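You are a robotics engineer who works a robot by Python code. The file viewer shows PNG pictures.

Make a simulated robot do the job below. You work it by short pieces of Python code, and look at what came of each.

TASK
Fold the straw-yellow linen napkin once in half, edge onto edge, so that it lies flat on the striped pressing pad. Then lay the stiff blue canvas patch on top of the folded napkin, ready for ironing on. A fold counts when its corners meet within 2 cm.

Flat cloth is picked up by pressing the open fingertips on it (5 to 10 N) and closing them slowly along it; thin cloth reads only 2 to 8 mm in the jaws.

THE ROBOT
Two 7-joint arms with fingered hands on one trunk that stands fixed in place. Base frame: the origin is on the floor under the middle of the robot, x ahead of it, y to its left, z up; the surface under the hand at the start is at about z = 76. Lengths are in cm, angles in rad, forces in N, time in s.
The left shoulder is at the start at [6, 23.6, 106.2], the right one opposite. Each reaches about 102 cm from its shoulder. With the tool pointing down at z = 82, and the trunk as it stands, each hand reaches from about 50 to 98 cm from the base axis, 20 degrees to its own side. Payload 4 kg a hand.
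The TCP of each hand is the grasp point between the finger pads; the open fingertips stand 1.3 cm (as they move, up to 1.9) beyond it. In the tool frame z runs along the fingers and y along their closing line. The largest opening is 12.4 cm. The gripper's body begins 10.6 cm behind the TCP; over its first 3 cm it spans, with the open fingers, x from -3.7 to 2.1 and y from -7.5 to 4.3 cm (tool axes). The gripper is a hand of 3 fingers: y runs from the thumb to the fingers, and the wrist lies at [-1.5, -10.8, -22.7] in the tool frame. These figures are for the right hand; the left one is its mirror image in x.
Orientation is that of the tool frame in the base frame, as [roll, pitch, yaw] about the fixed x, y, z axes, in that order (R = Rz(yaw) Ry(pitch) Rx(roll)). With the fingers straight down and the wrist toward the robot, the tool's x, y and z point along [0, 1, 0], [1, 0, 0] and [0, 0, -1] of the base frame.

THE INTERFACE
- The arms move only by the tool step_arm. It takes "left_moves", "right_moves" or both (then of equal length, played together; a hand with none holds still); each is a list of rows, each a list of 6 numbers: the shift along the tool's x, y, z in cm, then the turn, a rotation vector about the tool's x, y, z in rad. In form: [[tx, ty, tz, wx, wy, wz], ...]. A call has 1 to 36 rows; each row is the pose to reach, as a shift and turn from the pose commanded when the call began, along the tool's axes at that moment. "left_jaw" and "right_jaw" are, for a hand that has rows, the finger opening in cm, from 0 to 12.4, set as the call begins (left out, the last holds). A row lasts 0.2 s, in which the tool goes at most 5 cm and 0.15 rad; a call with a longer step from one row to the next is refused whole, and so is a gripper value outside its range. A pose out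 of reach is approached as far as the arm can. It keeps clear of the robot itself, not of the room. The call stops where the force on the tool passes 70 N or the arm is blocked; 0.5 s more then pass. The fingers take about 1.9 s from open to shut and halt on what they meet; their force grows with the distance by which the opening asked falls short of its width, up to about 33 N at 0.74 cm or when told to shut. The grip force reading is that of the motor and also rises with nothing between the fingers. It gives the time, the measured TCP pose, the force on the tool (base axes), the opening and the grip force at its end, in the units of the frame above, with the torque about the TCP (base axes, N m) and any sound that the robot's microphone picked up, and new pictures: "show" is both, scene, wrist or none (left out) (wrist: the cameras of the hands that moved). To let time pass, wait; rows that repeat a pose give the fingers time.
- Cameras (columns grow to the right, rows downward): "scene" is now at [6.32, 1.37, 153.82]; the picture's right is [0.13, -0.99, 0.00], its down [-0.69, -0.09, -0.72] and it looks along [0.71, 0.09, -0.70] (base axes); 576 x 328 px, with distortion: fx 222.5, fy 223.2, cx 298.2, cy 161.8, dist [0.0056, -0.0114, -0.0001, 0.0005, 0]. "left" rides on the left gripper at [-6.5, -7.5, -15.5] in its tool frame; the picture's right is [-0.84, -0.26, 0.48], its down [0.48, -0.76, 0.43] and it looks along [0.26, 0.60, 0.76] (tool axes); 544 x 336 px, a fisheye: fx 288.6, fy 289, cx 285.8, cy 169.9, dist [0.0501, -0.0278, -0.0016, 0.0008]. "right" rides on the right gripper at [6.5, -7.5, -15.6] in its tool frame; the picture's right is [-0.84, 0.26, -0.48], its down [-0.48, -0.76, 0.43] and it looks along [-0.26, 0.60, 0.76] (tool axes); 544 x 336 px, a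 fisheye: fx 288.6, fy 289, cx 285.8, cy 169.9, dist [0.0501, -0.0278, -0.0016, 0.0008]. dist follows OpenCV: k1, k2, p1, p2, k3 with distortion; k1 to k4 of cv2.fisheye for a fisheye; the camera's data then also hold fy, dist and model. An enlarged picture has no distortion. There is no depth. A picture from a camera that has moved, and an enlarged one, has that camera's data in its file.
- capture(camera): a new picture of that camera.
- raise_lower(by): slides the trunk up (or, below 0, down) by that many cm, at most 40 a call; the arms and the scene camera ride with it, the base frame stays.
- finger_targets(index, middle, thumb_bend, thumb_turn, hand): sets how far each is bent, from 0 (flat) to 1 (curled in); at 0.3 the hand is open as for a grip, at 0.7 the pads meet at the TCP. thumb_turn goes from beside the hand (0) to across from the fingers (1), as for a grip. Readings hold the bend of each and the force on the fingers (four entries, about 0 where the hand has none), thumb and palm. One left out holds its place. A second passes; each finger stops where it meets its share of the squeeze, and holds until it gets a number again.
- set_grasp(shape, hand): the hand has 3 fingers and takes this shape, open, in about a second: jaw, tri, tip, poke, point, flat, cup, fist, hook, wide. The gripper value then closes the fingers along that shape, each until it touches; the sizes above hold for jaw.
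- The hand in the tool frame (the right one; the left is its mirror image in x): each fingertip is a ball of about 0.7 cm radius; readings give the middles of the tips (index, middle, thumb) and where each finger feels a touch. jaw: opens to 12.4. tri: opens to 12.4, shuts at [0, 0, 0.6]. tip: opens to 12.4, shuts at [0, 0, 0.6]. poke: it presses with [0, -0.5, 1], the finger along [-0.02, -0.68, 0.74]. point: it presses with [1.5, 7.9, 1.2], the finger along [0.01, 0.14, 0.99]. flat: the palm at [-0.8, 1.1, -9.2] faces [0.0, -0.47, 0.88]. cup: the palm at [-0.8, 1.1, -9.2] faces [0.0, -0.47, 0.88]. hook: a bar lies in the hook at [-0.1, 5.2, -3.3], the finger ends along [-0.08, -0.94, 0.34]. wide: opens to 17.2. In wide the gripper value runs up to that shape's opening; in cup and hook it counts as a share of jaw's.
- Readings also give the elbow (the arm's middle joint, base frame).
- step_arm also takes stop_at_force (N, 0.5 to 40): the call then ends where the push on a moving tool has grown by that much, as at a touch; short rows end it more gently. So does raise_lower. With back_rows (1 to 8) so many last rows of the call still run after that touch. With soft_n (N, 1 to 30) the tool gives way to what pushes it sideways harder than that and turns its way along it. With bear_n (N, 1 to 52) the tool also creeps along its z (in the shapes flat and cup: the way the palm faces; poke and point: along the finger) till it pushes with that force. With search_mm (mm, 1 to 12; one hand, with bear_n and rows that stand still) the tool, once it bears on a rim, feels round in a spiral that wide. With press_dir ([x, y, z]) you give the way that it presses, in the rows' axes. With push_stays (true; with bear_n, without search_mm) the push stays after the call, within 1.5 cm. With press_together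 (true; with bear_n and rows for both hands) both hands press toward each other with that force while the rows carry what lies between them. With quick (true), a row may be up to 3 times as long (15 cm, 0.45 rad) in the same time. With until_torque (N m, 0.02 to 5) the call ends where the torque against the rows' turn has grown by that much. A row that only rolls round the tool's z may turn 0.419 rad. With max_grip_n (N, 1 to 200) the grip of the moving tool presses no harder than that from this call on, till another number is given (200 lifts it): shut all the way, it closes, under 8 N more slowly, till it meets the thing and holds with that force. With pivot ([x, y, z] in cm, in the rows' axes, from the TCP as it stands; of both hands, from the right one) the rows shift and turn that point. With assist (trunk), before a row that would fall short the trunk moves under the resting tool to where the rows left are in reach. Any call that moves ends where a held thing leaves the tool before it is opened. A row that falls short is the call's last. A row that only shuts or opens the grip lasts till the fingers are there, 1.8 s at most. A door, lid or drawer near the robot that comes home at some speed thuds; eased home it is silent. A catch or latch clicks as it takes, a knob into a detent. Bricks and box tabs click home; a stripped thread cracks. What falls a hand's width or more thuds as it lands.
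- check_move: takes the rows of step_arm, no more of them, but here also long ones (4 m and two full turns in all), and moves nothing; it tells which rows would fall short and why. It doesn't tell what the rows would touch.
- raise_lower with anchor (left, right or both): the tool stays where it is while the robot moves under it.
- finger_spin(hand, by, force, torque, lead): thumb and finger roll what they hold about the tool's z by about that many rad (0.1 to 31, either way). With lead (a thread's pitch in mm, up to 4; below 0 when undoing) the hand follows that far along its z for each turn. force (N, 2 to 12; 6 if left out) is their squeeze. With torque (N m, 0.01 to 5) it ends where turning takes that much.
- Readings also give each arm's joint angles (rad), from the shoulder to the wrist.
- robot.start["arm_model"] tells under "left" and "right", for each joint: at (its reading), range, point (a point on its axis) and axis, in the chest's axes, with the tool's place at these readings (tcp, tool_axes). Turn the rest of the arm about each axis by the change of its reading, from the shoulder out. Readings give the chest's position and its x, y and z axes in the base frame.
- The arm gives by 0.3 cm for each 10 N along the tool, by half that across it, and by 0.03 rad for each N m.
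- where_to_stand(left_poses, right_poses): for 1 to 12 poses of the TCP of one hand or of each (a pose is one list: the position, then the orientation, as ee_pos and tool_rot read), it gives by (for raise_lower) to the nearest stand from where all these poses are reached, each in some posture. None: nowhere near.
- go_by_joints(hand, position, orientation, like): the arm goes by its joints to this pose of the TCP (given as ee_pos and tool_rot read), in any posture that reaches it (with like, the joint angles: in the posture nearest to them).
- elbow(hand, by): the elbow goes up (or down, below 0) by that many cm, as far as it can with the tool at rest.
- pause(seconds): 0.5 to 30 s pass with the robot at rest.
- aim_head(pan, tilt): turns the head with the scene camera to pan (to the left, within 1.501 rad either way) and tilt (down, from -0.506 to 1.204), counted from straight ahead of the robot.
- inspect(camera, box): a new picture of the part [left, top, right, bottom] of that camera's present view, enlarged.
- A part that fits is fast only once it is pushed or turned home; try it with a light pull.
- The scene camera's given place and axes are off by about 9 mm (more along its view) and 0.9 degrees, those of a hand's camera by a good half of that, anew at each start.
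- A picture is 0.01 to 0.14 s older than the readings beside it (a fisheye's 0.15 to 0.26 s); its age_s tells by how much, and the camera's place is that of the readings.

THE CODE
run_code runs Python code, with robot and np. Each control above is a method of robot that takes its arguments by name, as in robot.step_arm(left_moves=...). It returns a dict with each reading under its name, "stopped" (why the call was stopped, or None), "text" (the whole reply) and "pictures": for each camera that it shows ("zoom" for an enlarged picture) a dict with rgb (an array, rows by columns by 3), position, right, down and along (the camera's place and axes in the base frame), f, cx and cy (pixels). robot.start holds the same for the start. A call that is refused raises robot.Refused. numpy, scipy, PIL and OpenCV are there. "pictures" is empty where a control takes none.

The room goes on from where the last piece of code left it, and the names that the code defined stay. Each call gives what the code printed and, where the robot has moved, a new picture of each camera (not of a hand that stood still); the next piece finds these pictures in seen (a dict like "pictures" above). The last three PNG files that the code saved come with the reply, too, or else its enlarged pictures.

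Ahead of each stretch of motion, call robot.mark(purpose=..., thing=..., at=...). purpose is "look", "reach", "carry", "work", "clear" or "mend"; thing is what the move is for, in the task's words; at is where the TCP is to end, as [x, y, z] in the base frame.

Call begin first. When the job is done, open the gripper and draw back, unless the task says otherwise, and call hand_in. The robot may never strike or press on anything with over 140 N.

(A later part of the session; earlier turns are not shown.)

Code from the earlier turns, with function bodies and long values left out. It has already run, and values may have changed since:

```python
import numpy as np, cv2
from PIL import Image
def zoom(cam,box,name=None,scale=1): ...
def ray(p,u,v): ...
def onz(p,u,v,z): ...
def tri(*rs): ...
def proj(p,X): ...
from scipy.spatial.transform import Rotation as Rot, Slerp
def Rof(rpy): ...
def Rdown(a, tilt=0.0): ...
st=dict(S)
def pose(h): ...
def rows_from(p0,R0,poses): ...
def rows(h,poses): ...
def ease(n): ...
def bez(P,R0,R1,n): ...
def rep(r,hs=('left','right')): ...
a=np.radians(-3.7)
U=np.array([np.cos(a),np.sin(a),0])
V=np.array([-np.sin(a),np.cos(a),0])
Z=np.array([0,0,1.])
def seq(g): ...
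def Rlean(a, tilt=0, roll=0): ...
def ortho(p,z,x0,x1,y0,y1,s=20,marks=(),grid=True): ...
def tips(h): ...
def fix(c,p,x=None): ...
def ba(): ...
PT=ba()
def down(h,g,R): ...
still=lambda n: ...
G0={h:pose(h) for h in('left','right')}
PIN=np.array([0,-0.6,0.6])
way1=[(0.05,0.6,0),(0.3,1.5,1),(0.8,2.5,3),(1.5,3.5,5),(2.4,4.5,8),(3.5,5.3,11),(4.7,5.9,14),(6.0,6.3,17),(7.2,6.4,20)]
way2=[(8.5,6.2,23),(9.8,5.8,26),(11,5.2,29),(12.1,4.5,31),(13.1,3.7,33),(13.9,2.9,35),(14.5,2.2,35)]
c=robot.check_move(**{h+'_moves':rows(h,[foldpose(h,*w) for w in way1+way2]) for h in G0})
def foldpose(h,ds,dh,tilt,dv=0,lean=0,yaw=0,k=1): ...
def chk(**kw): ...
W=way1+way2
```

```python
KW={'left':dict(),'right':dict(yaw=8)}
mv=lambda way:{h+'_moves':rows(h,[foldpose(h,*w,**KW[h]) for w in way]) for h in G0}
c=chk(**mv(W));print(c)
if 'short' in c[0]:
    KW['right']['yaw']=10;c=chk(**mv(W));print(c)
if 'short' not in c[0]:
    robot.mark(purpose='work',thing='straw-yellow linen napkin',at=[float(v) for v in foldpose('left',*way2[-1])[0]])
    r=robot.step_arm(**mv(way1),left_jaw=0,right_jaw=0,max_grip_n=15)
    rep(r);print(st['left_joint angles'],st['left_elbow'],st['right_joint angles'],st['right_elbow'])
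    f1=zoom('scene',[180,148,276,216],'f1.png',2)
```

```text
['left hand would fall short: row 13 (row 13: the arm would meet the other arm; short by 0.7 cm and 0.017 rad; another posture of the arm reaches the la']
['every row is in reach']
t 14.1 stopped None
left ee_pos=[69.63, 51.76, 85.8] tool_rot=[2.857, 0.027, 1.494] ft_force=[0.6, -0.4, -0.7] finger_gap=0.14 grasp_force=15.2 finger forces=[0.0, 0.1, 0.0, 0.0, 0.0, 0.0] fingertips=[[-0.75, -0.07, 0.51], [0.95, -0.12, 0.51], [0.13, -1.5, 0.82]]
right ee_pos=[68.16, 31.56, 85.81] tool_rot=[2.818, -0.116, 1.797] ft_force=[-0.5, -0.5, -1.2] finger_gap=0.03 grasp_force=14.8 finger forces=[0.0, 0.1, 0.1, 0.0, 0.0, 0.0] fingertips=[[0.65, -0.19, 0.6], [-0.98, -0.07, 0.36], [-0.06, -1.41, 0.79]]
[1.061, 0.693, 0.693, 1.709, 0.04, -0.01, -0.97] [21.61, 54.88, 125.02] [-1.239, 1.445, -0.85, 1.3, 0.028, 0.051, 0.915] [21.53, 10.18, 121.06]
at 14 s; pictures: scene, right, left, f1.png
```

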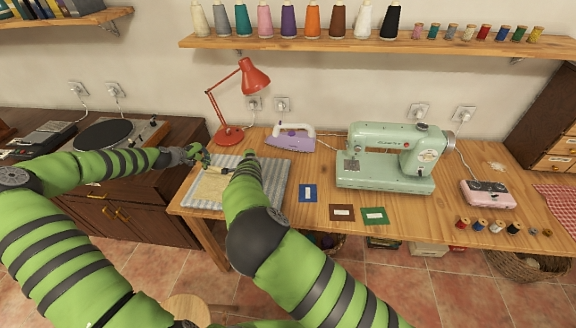

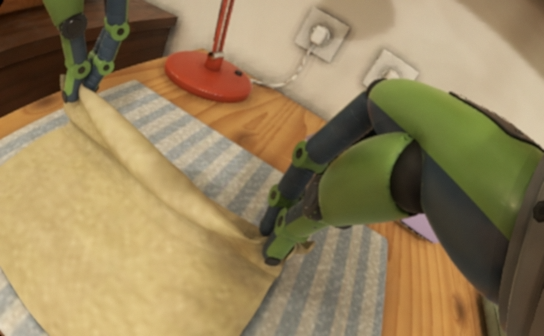

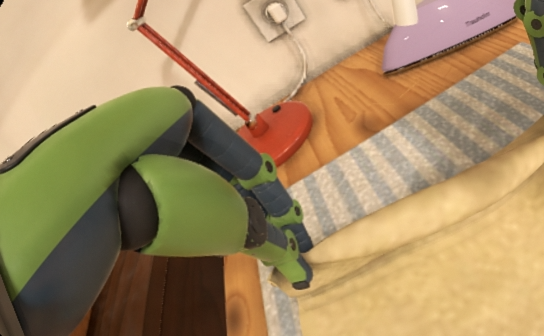

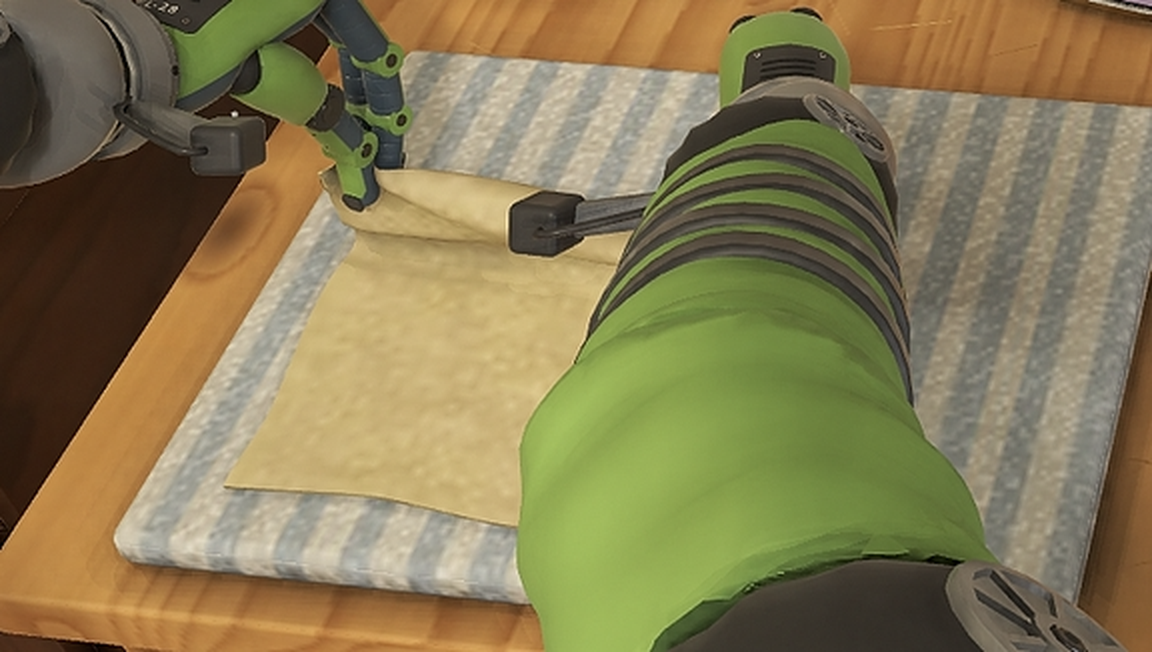

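```python
g1=zoom('right',[30,50,190,200],'g1.png',1.6)
g2=zoom('right',[190,170,340,310],'g2.png',1.6)
g3=zoom('left',[250,190,400,330],'g3.png',1.6)
print(onz(fix('scene',f1),224/2,486/2,78.05),PT['NL'])
```

```text
[55.84 54.74 78.05] [55.54 55.14 78.05]
at 18 s; pictures: g1.png, g2.png, g3.png
```

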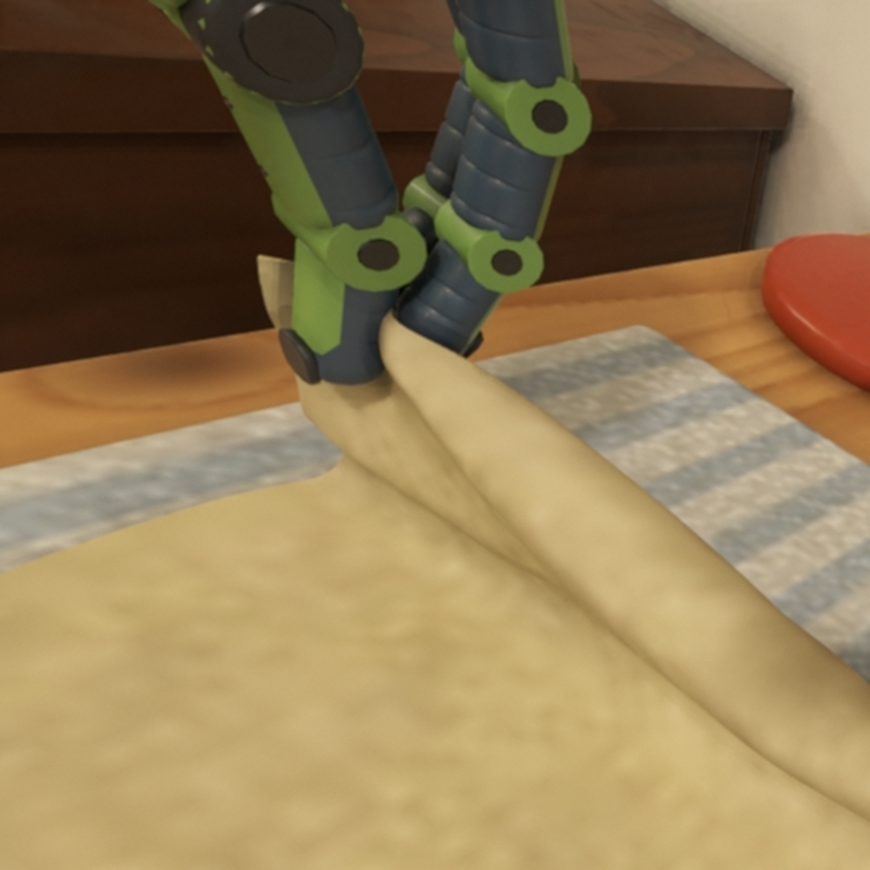

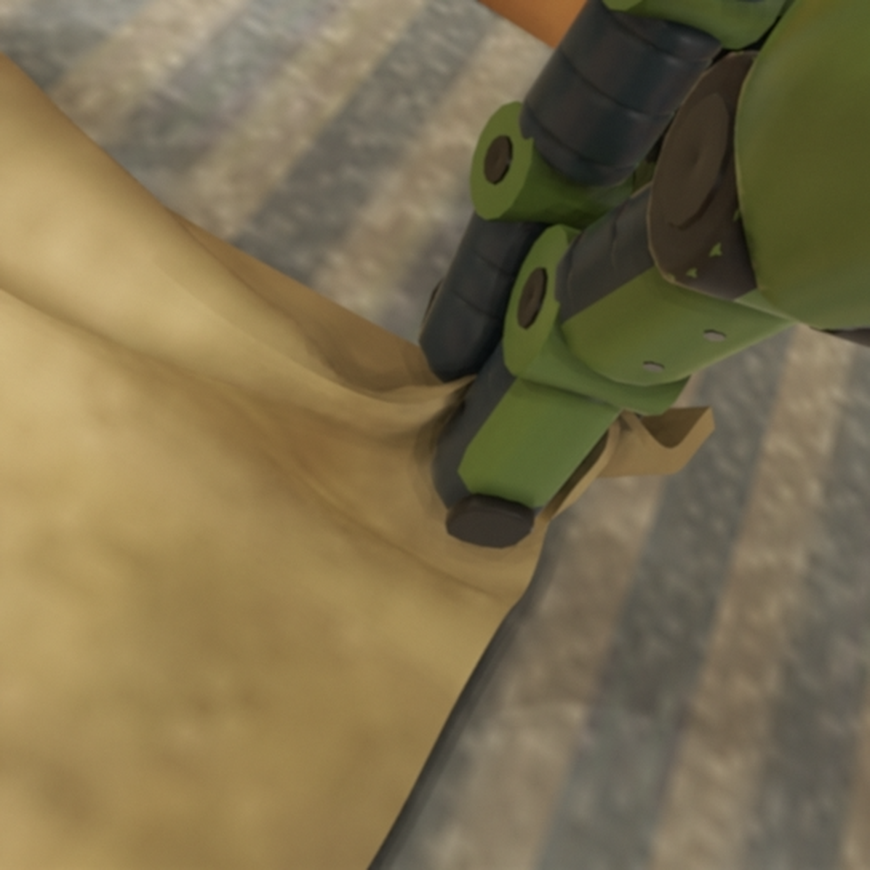

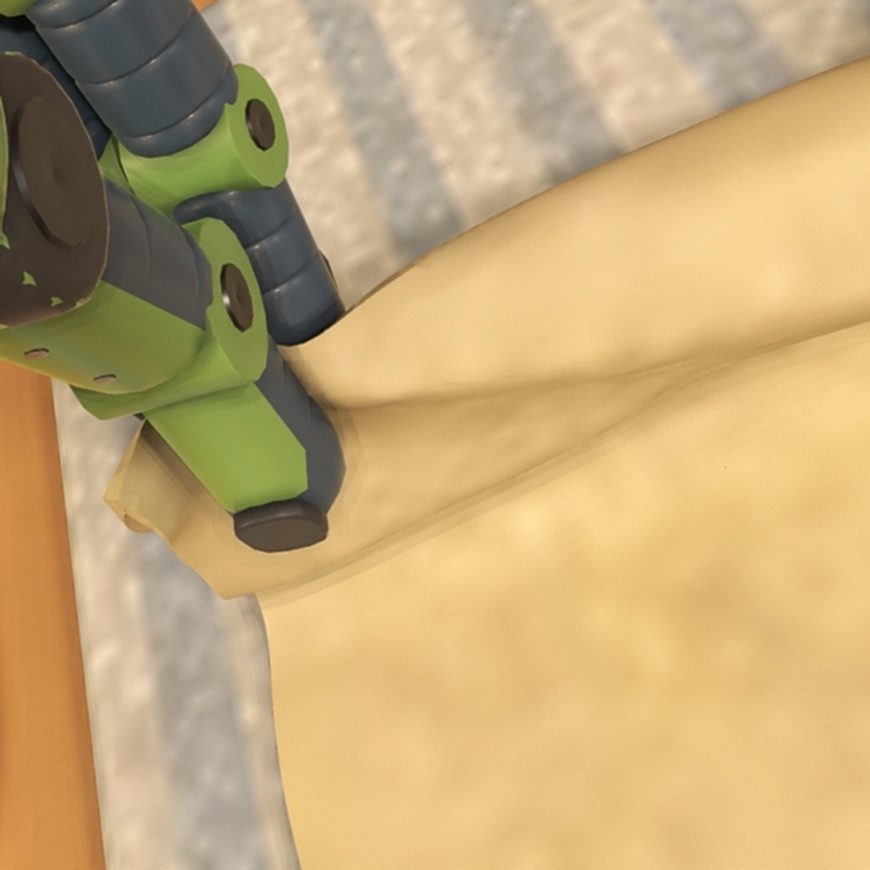

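```python
way2=[(8.2,6.3,22),(9.4,6.0,24),(10.7,5.5,26.5),(11.9,4.9,29),(13.0,4.2,31),(13.9,3.5,33),(14.7,2.8,34.5),(15.3,2.2,35)]
def mv2(way,**ex): return {h+'_moves':rows(h,[foldpose(h,w[0]+(0.025*(w[0]-7.2) if h=='right' else 0),w[1],w[2],dv=-0.025*(w[0]-7.2),**KW[h]) for w in way]) for h in G0}
c=chk(**mv2(way2));print(c)
if 'short' not in c[0]:
    robot.mark(purpose='work',thing='straw-yellow linen napkin',at=[float(v) for v in foldpose('left',*way2[-1])[0]])
    r=robot.step_arm(**mv2(way2))
    rep(r);print(st['left_joint angles'],st['left_elbow'],st['right_joint angles'],st['right_elbow'])
    f1=zoom('scene',[180,148,276,216],'f1.png',2)
    g1=zoom('right',[0,50,200,250],'g1.png',1.6)
```

```text
['every row is in reach']
t 24.5 stopped None
left ee_pos=[61.29, 52.06, 82.07] tool_rot=[2.591, 0.016, 1.492] ft_force=[-1.1, 0.4, 0.1] finger_gap=0.14 grasp_force=14.9 finger forces=[0.0, 0.0, 0.0, 0.1, 0.0, 0.1] fingertips=[[-0.75, -0.07, 0.51], [0.89, -0.07, 0.51], [0.13, -1.5, 0.82]]
right ee_pos=[59.43, 32.02, 81.95] tool_rot=[2.555, -0.072, 1.868] ft_force=[0.0, -0.3, -0.8] finger_gap=0.01 grasp_force=15.3 finger forces=[0.0, 0.0, 0.1, 0.0, 0.0, 0.0] fingertips=[[0.82, -0.21, 0.54], [-0.86, 0.04, 0.51], [-0.06, -1.41, 0.79]]
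[1.618, 1.012, 1.159, 2.014, -0.323, -0.265, -1.108] [7.7, 62.82, 112.62] [-1.532, 1.585, -0.888, 1.623, 0.766, -0.36, 0.419] [10.18, 14.83, 116.94]
at 25 s; pictures: scene, right, left, f1.png, g1.png
```

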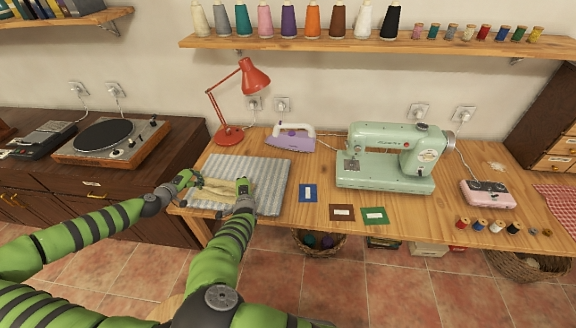

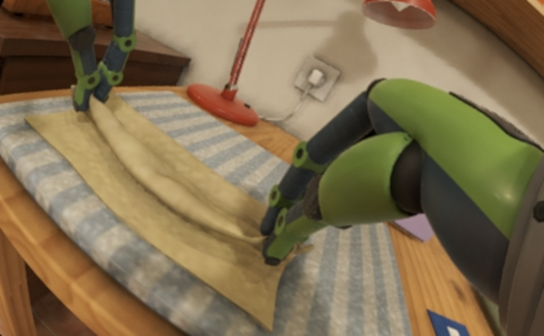

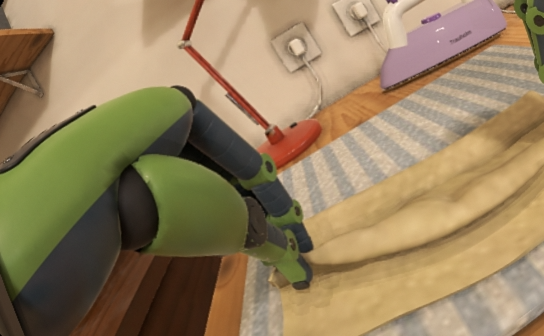

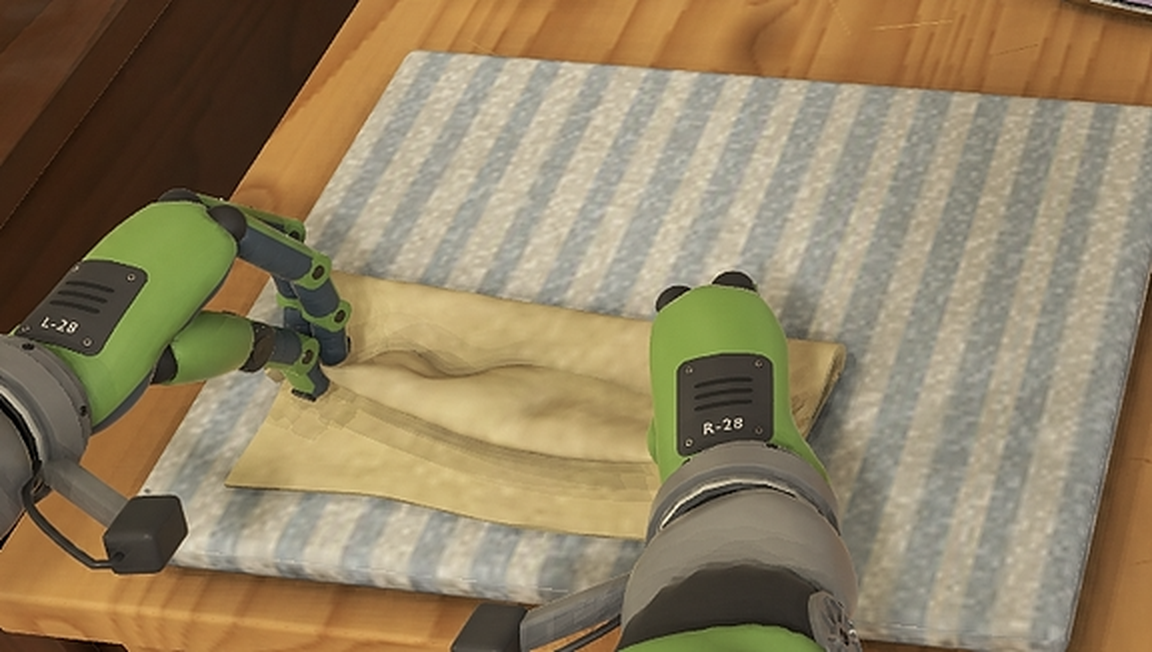

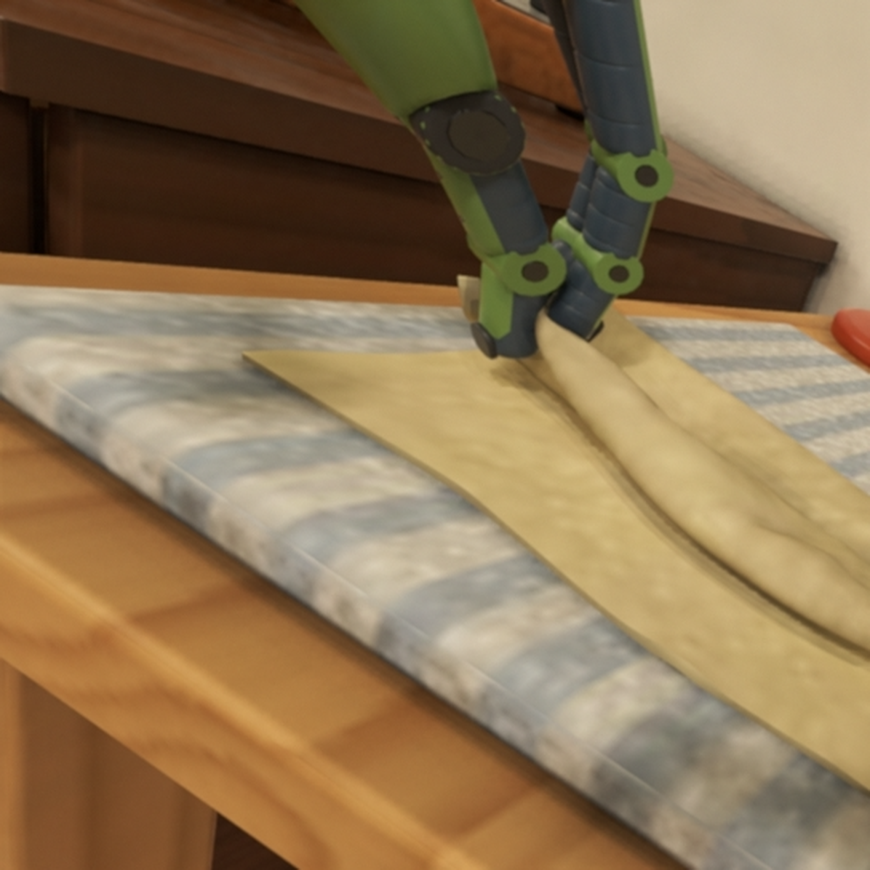

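```python
P2={k:seen[k] for k in('left','right','scene')}
mk=list(tips('left'))+list(tips('right'));print(np.array(mk))
o=[ortho(fix('scene',f1),79.0,50,74,24,60,25,mk)]
Image.fromarray(np.vstack(o)).save('o1.png')
h1=zoom('right',[150,150,340,336],'h1.png',1.6)
h2=zoom('left',[260,150,440,330],'h2.png',1.6)
for n,uv in dict(foldL=(340,271),foldR=(843,344),foldM=(600,316)).items():
    for z in (78.6,79.0,79.4):
        X=onz(fix('scene',f1),uv[0]/2,uv[1]/2,z);print(n,z,X,(X-PT['NR'])@U)
print(onz(fix('scene',f1),224/2,486/2,78.05),onz(fix('right',P2['right']),272,330,78.05),onz(fix('right',g1),243/1.6,354/1.6,78.05))
```

```text
[[61.44 51.29 81.61]
 [61.57 52.92 81.58]
 [60.45 52.23 80.58]
 [59.3  32.88 81.44]
 [59.97 31.32 81.49]
 [58.71 31.85 80.51]]
foldL 78.6 [68.   54.78 78.6 ] 12.871870844045425
foldL 79.0 [67.67 54.5  79.  ] 12.560388852957756
foldL 79.4 [67.34 54.22 79.4 ] 12.248906861870115
foldR 78.6 [66.46 29.74 78.6 ] 12.948918795622319
foldR 79.0 [66.14 29.6  79.  ] 12.637027899040055
foldR 79.4 [65.81 29.45 79.4 ] 12.325137002457804
foldM 78.6 [66.76 41.46 78.6 ] 12.491472440515333
foldM 79.0 [66.43 41.25 79.  ] 12.182009283078115
foldM 79.4 [66.11 41.04 79.4 ] 11.872546125640882
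[55.78 54.75 78.05] [55.32 29.55 78.05] [56.39 55.39 78.05]
at 29 s; pictures: o1.png, h1.png, h2.png
```

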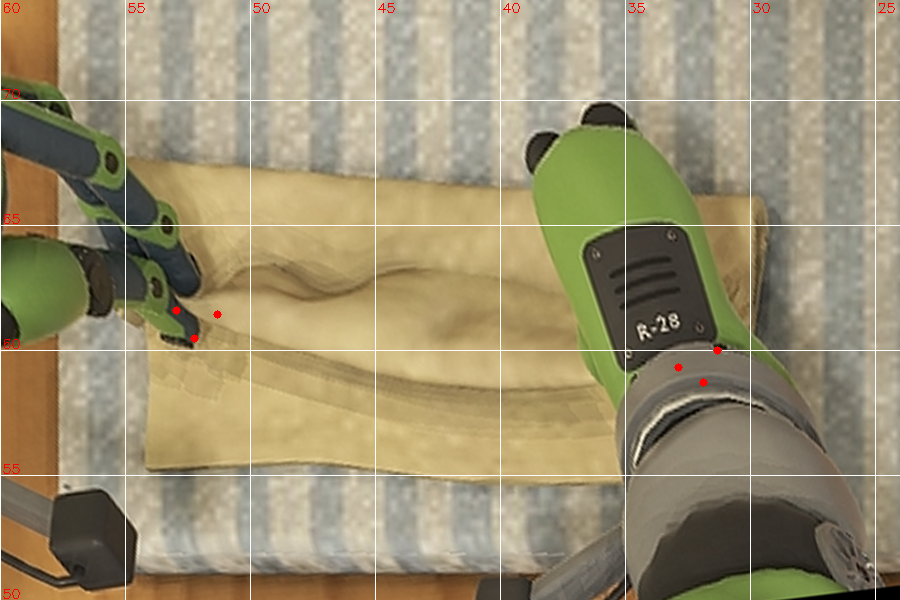

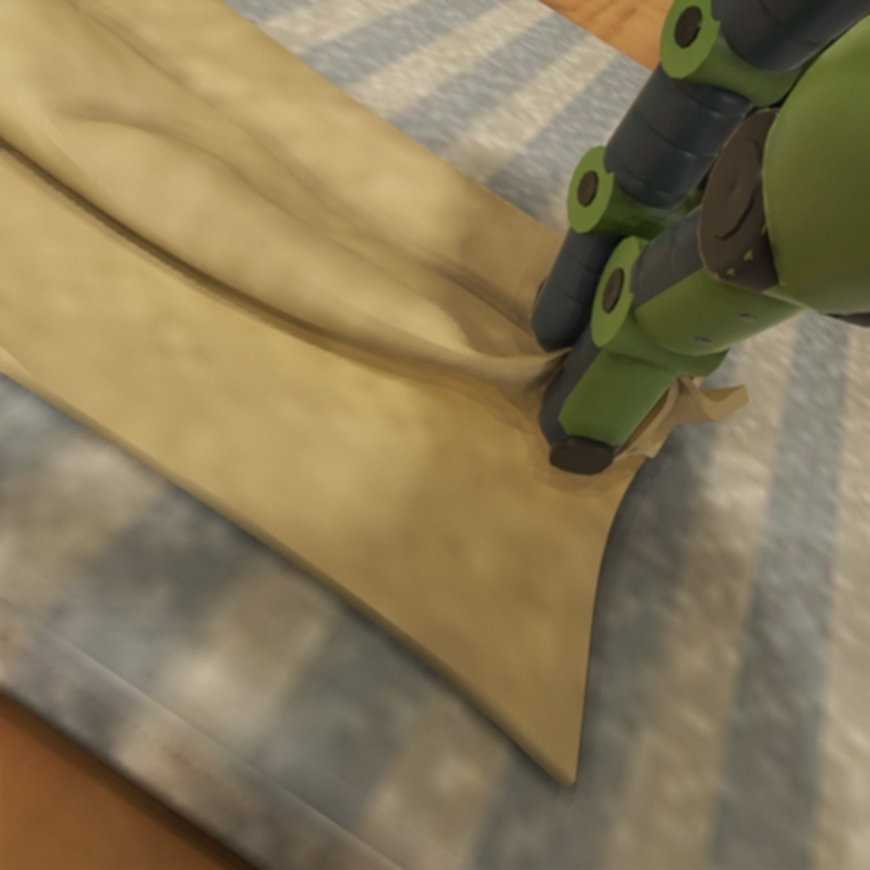

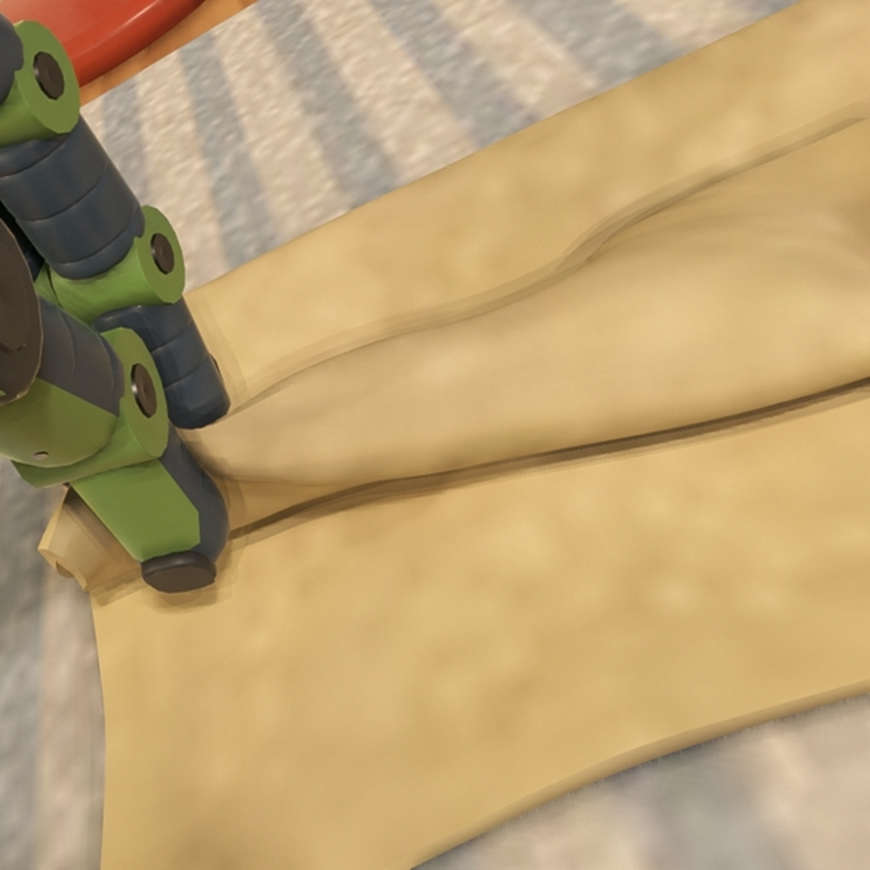

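```python
i1=zoom('scene',[240,176,272,198],'i1.png',2)
i2=zoom('left',[440,70,544,190],'i2.png',1.8)
i3=zoom('right',[70,80,230,230],'i3.png',1.8)
print(i1['f'],i2['f'],i3['f'])
```

```text
3186.5 789.6 732.2
at 33 s; pictures: i1.png, i2.png, i3.png
```

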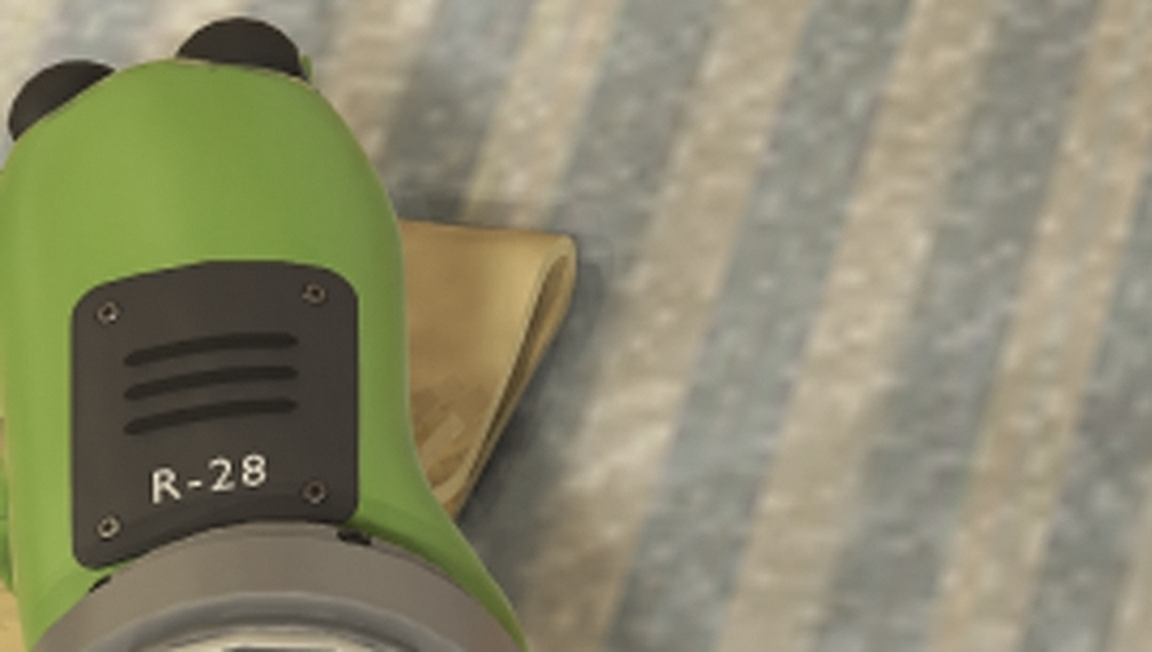

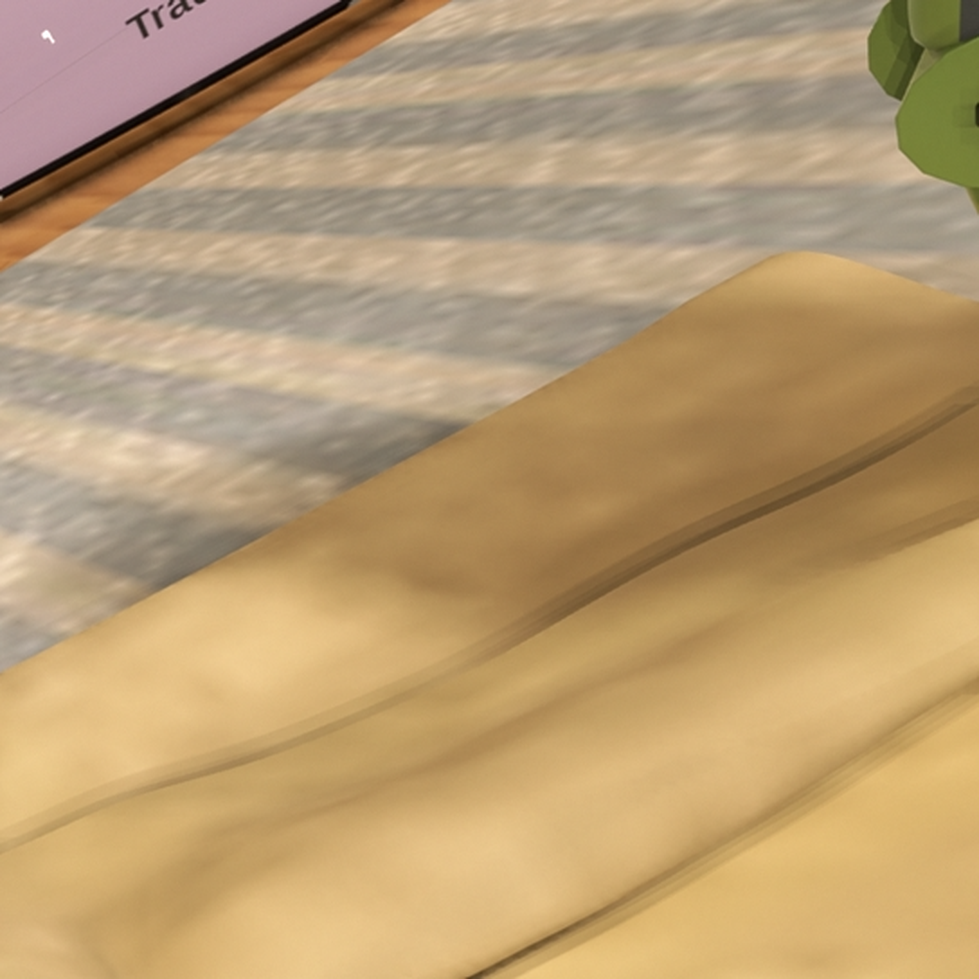

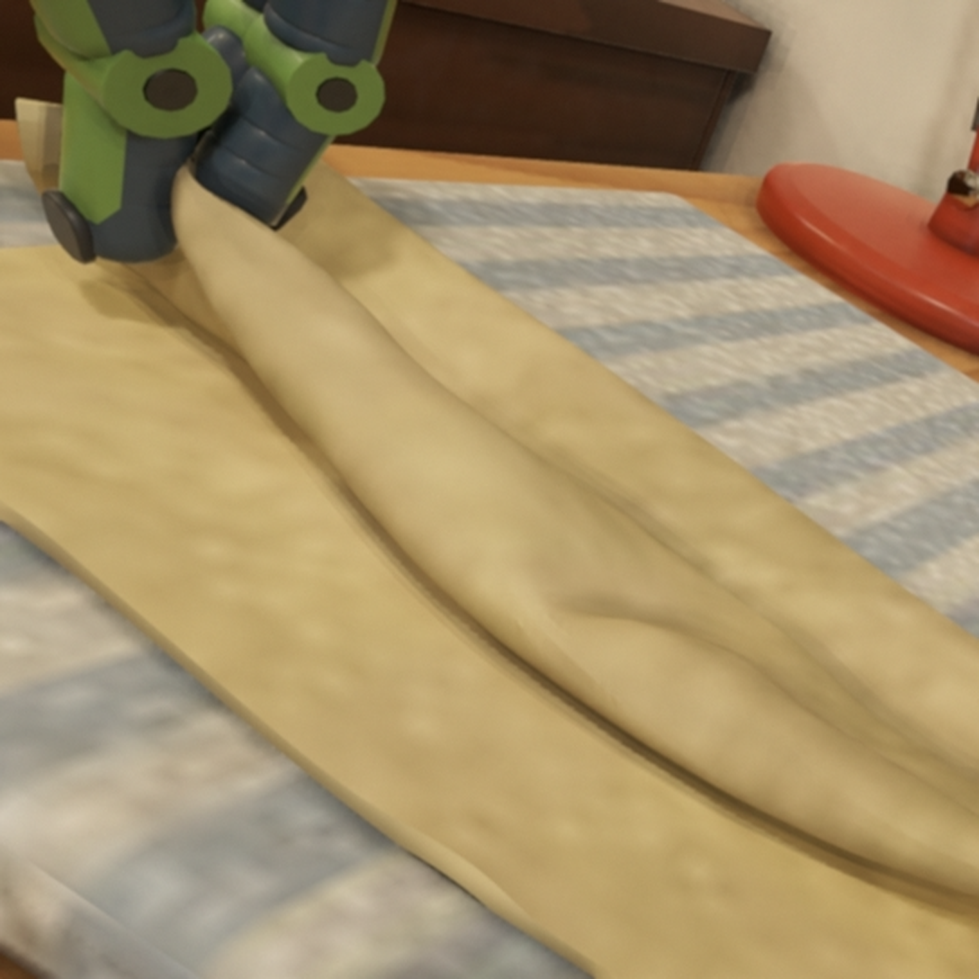

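```python
PIN=np.array([0,-0.8,0.65])
RT={'left':Rlean(a,np.radians(-3.6),np.radians(-1.5)),'right':Rlean(a+np.radians(10),np.radians(-3),np.radians(2))}
paths={}
for h in G0:
    p,R=pose(h);q=p+R@PIN;q2=q.copy();q2[2]=80.0;q2+=0.15*U
    pp=bez([q,q2],R,RT[h],7)
    paths[h]=[(x-Q@PIN,Q) for x,Q in pp];print(h,q,q2)
M={h+'_moves':rows(h,paths[h]) for h in G0}
c=chk(**M);print(c)
if 'short' not in c[0]:
    robot.mark(purpose='work',thing='straw-yellow linen napkin',at=[float(v) for v in paths['left'][-1][0]])
    r=robot.step_arm(**M);rep(r)
    r=robot.step_arm(left_moves=still(2),right_moves=still(2),left_jaw=2.6,right_jaw=2.6);rep(r)
    print(st['left_joint angles'],st['left_elbow'],st['right_joint angles'],st['right_elbow']);print(tips('left'),tips('right'))
    f1=zoom('scene',[180,148,276,216],'f1.png',2)
    g1=zoom('right',[0,20,200,220],'g1.png',1.6)
    g2=zoom('left',[230,150,420,336],'g2.png',1.6)
```

```text
left [60.95 52.07 81.1 ] [61.1  52.06 80.  ]
right [59.12 32.   80.97] [59.27 31.99 80.  ]
['every row is in reach']
t 38.3 stopped None
left ee_pos=[61.91, 52.02, 80.53] tool_rot=[-3.079, 0.032, 1.507] ft_force=[-0.6, -1.1, -0.7] finger_gap=0.12 grasp_force=14.6 finger forces=[0.1, 0.0, 0.0, 0.0, 0.1, 0.0] fingertips=[[-0.75, -0.07, 0.51], [0.89, -0.07, 0.51], [0.13, -1.5, 0.82]]
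right ee_pos=[60.07, 32.31, 80.64] tool_rot=[-3.087, -0.038, 1.677] ft_force=[-0.4, 0.0, 0.3] finger_gap=0.01 grasp_force=14.9 finger forces=[0.0, 0.0, 0.0, 0.0, 0.0, 0.0] fingertips=[[0.82, -0.21, 0.54], [-1.04, -0.02, 0.41], [-0.08, -1.26, 0.83]]
t 39.5 stopped None
left ee_pos=[61.94, 52.01, 80.52] tool_rot=[-3.077, 0.032, 1.504] ft_force=[0.6, 0.3, 0.2] finger_gap=2.72 grasp_force=0.0 finger forces=[0.0, 0.0, 0.0, 0.0, 0.1, 0.0] fingertips=[[-0.76, 2.01, 0.47], [0.94, 1.93, 0.37], [0.0, -2.08, 0.78]]
right ee_pos=[60.11, 32.29, 80.62] tool_rot=[-3.086, -0.038, 1.676] ft_force=[0.0, 0.8, 0.5] finger_gap=2.66 grasp_force=0.0 finger forces=[0.0, 0.0, 0.0, 0.0, 0.1, 0.0] fingertips=[[0.72, 2.0, 0.48], [-0.91, 1.99, 0.53], [0.02, -2.09, 0.86]]
[0.7, 0.595, 0.175, 1.726, 0.084, 0.201, -0.827] [25.89, 49.0, 129.46] [-1.306, 1.578, -1.002, 1.152, 0.724, 0.588, 0.442] [19.38, 12.62, 116.82]
[[63.86 51.1  79.95]
 [63.9  52.8  80.  ]
 [59.82 52.13 79.88]] [[61.99 33.23 80.06]
 [62.15 31.62 79.95]
 [57.98 32.11 79.88]]
at 40 s; pictures: scene, right, left, f1.png, g1.png, g2.png
```

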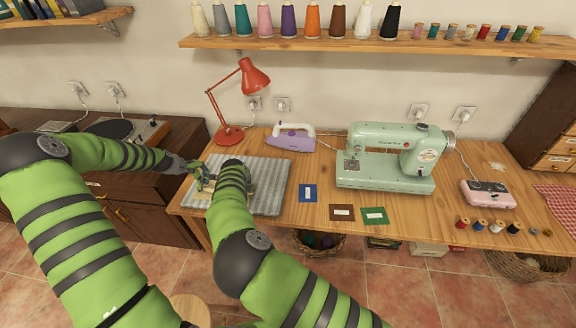

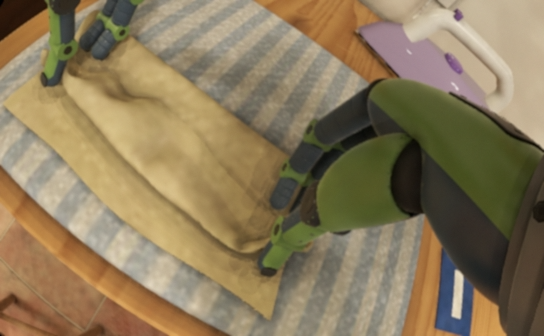

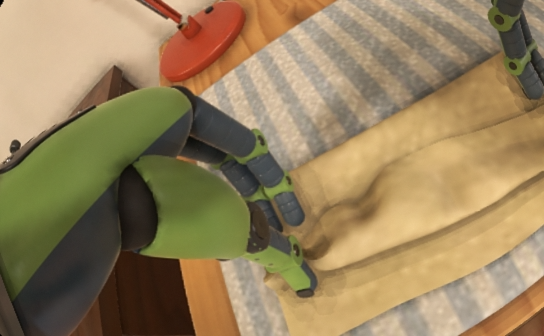

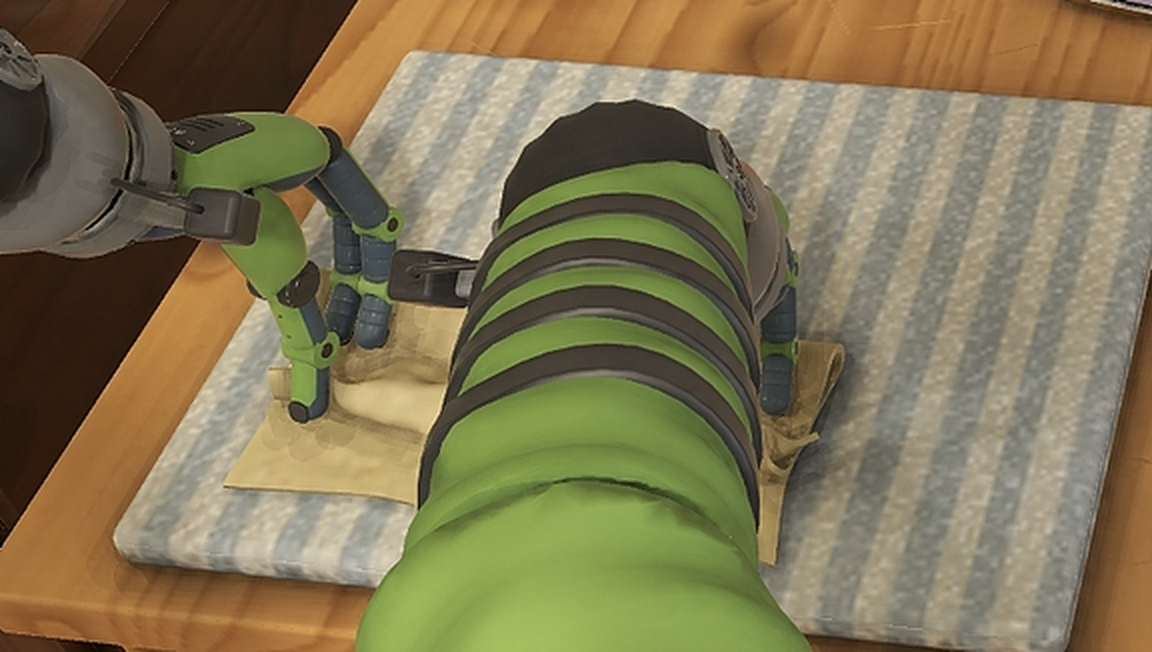

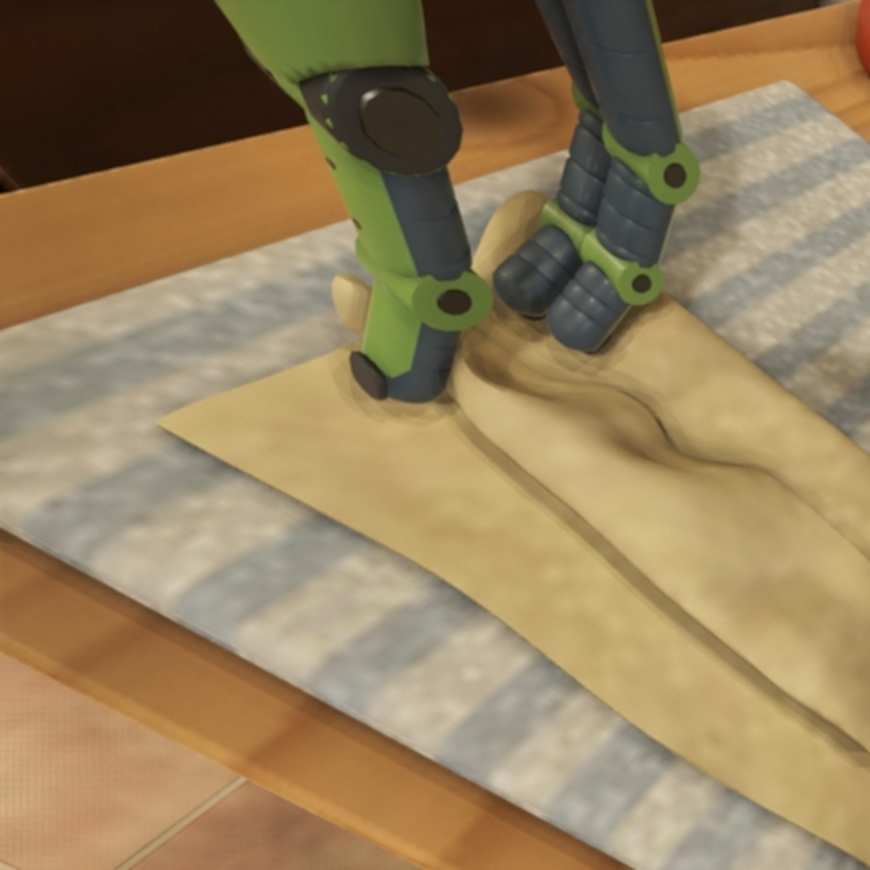

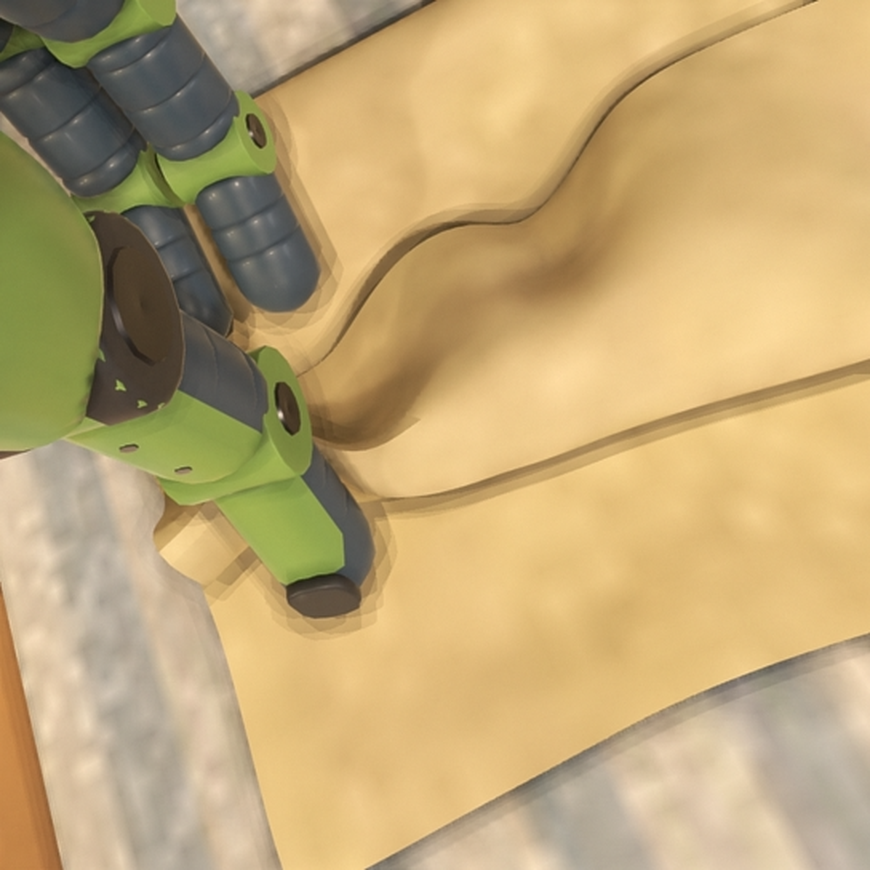

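```python
P3={k:seen[k] for k in('left','right','scene')}
mk=list(tips('left'))+list(tips('right'))
o=[ortho(fix('left',P3['left']),79.2,52,70,24,58,28,mk),ortho(fix('right',P3['right']),79.2,52,70,24,58,28,mk)]
Image.fromarray(np.vstack(o)).save('o1.png')
j1=zoom('right',[180,150,350,320],'j1.png',1.8)
j2=zoom('left',[420,40,544,210],'j2.png',1.8)
```

```text
at 40 s; pictures: o1.png, j1.png, j2.png
```

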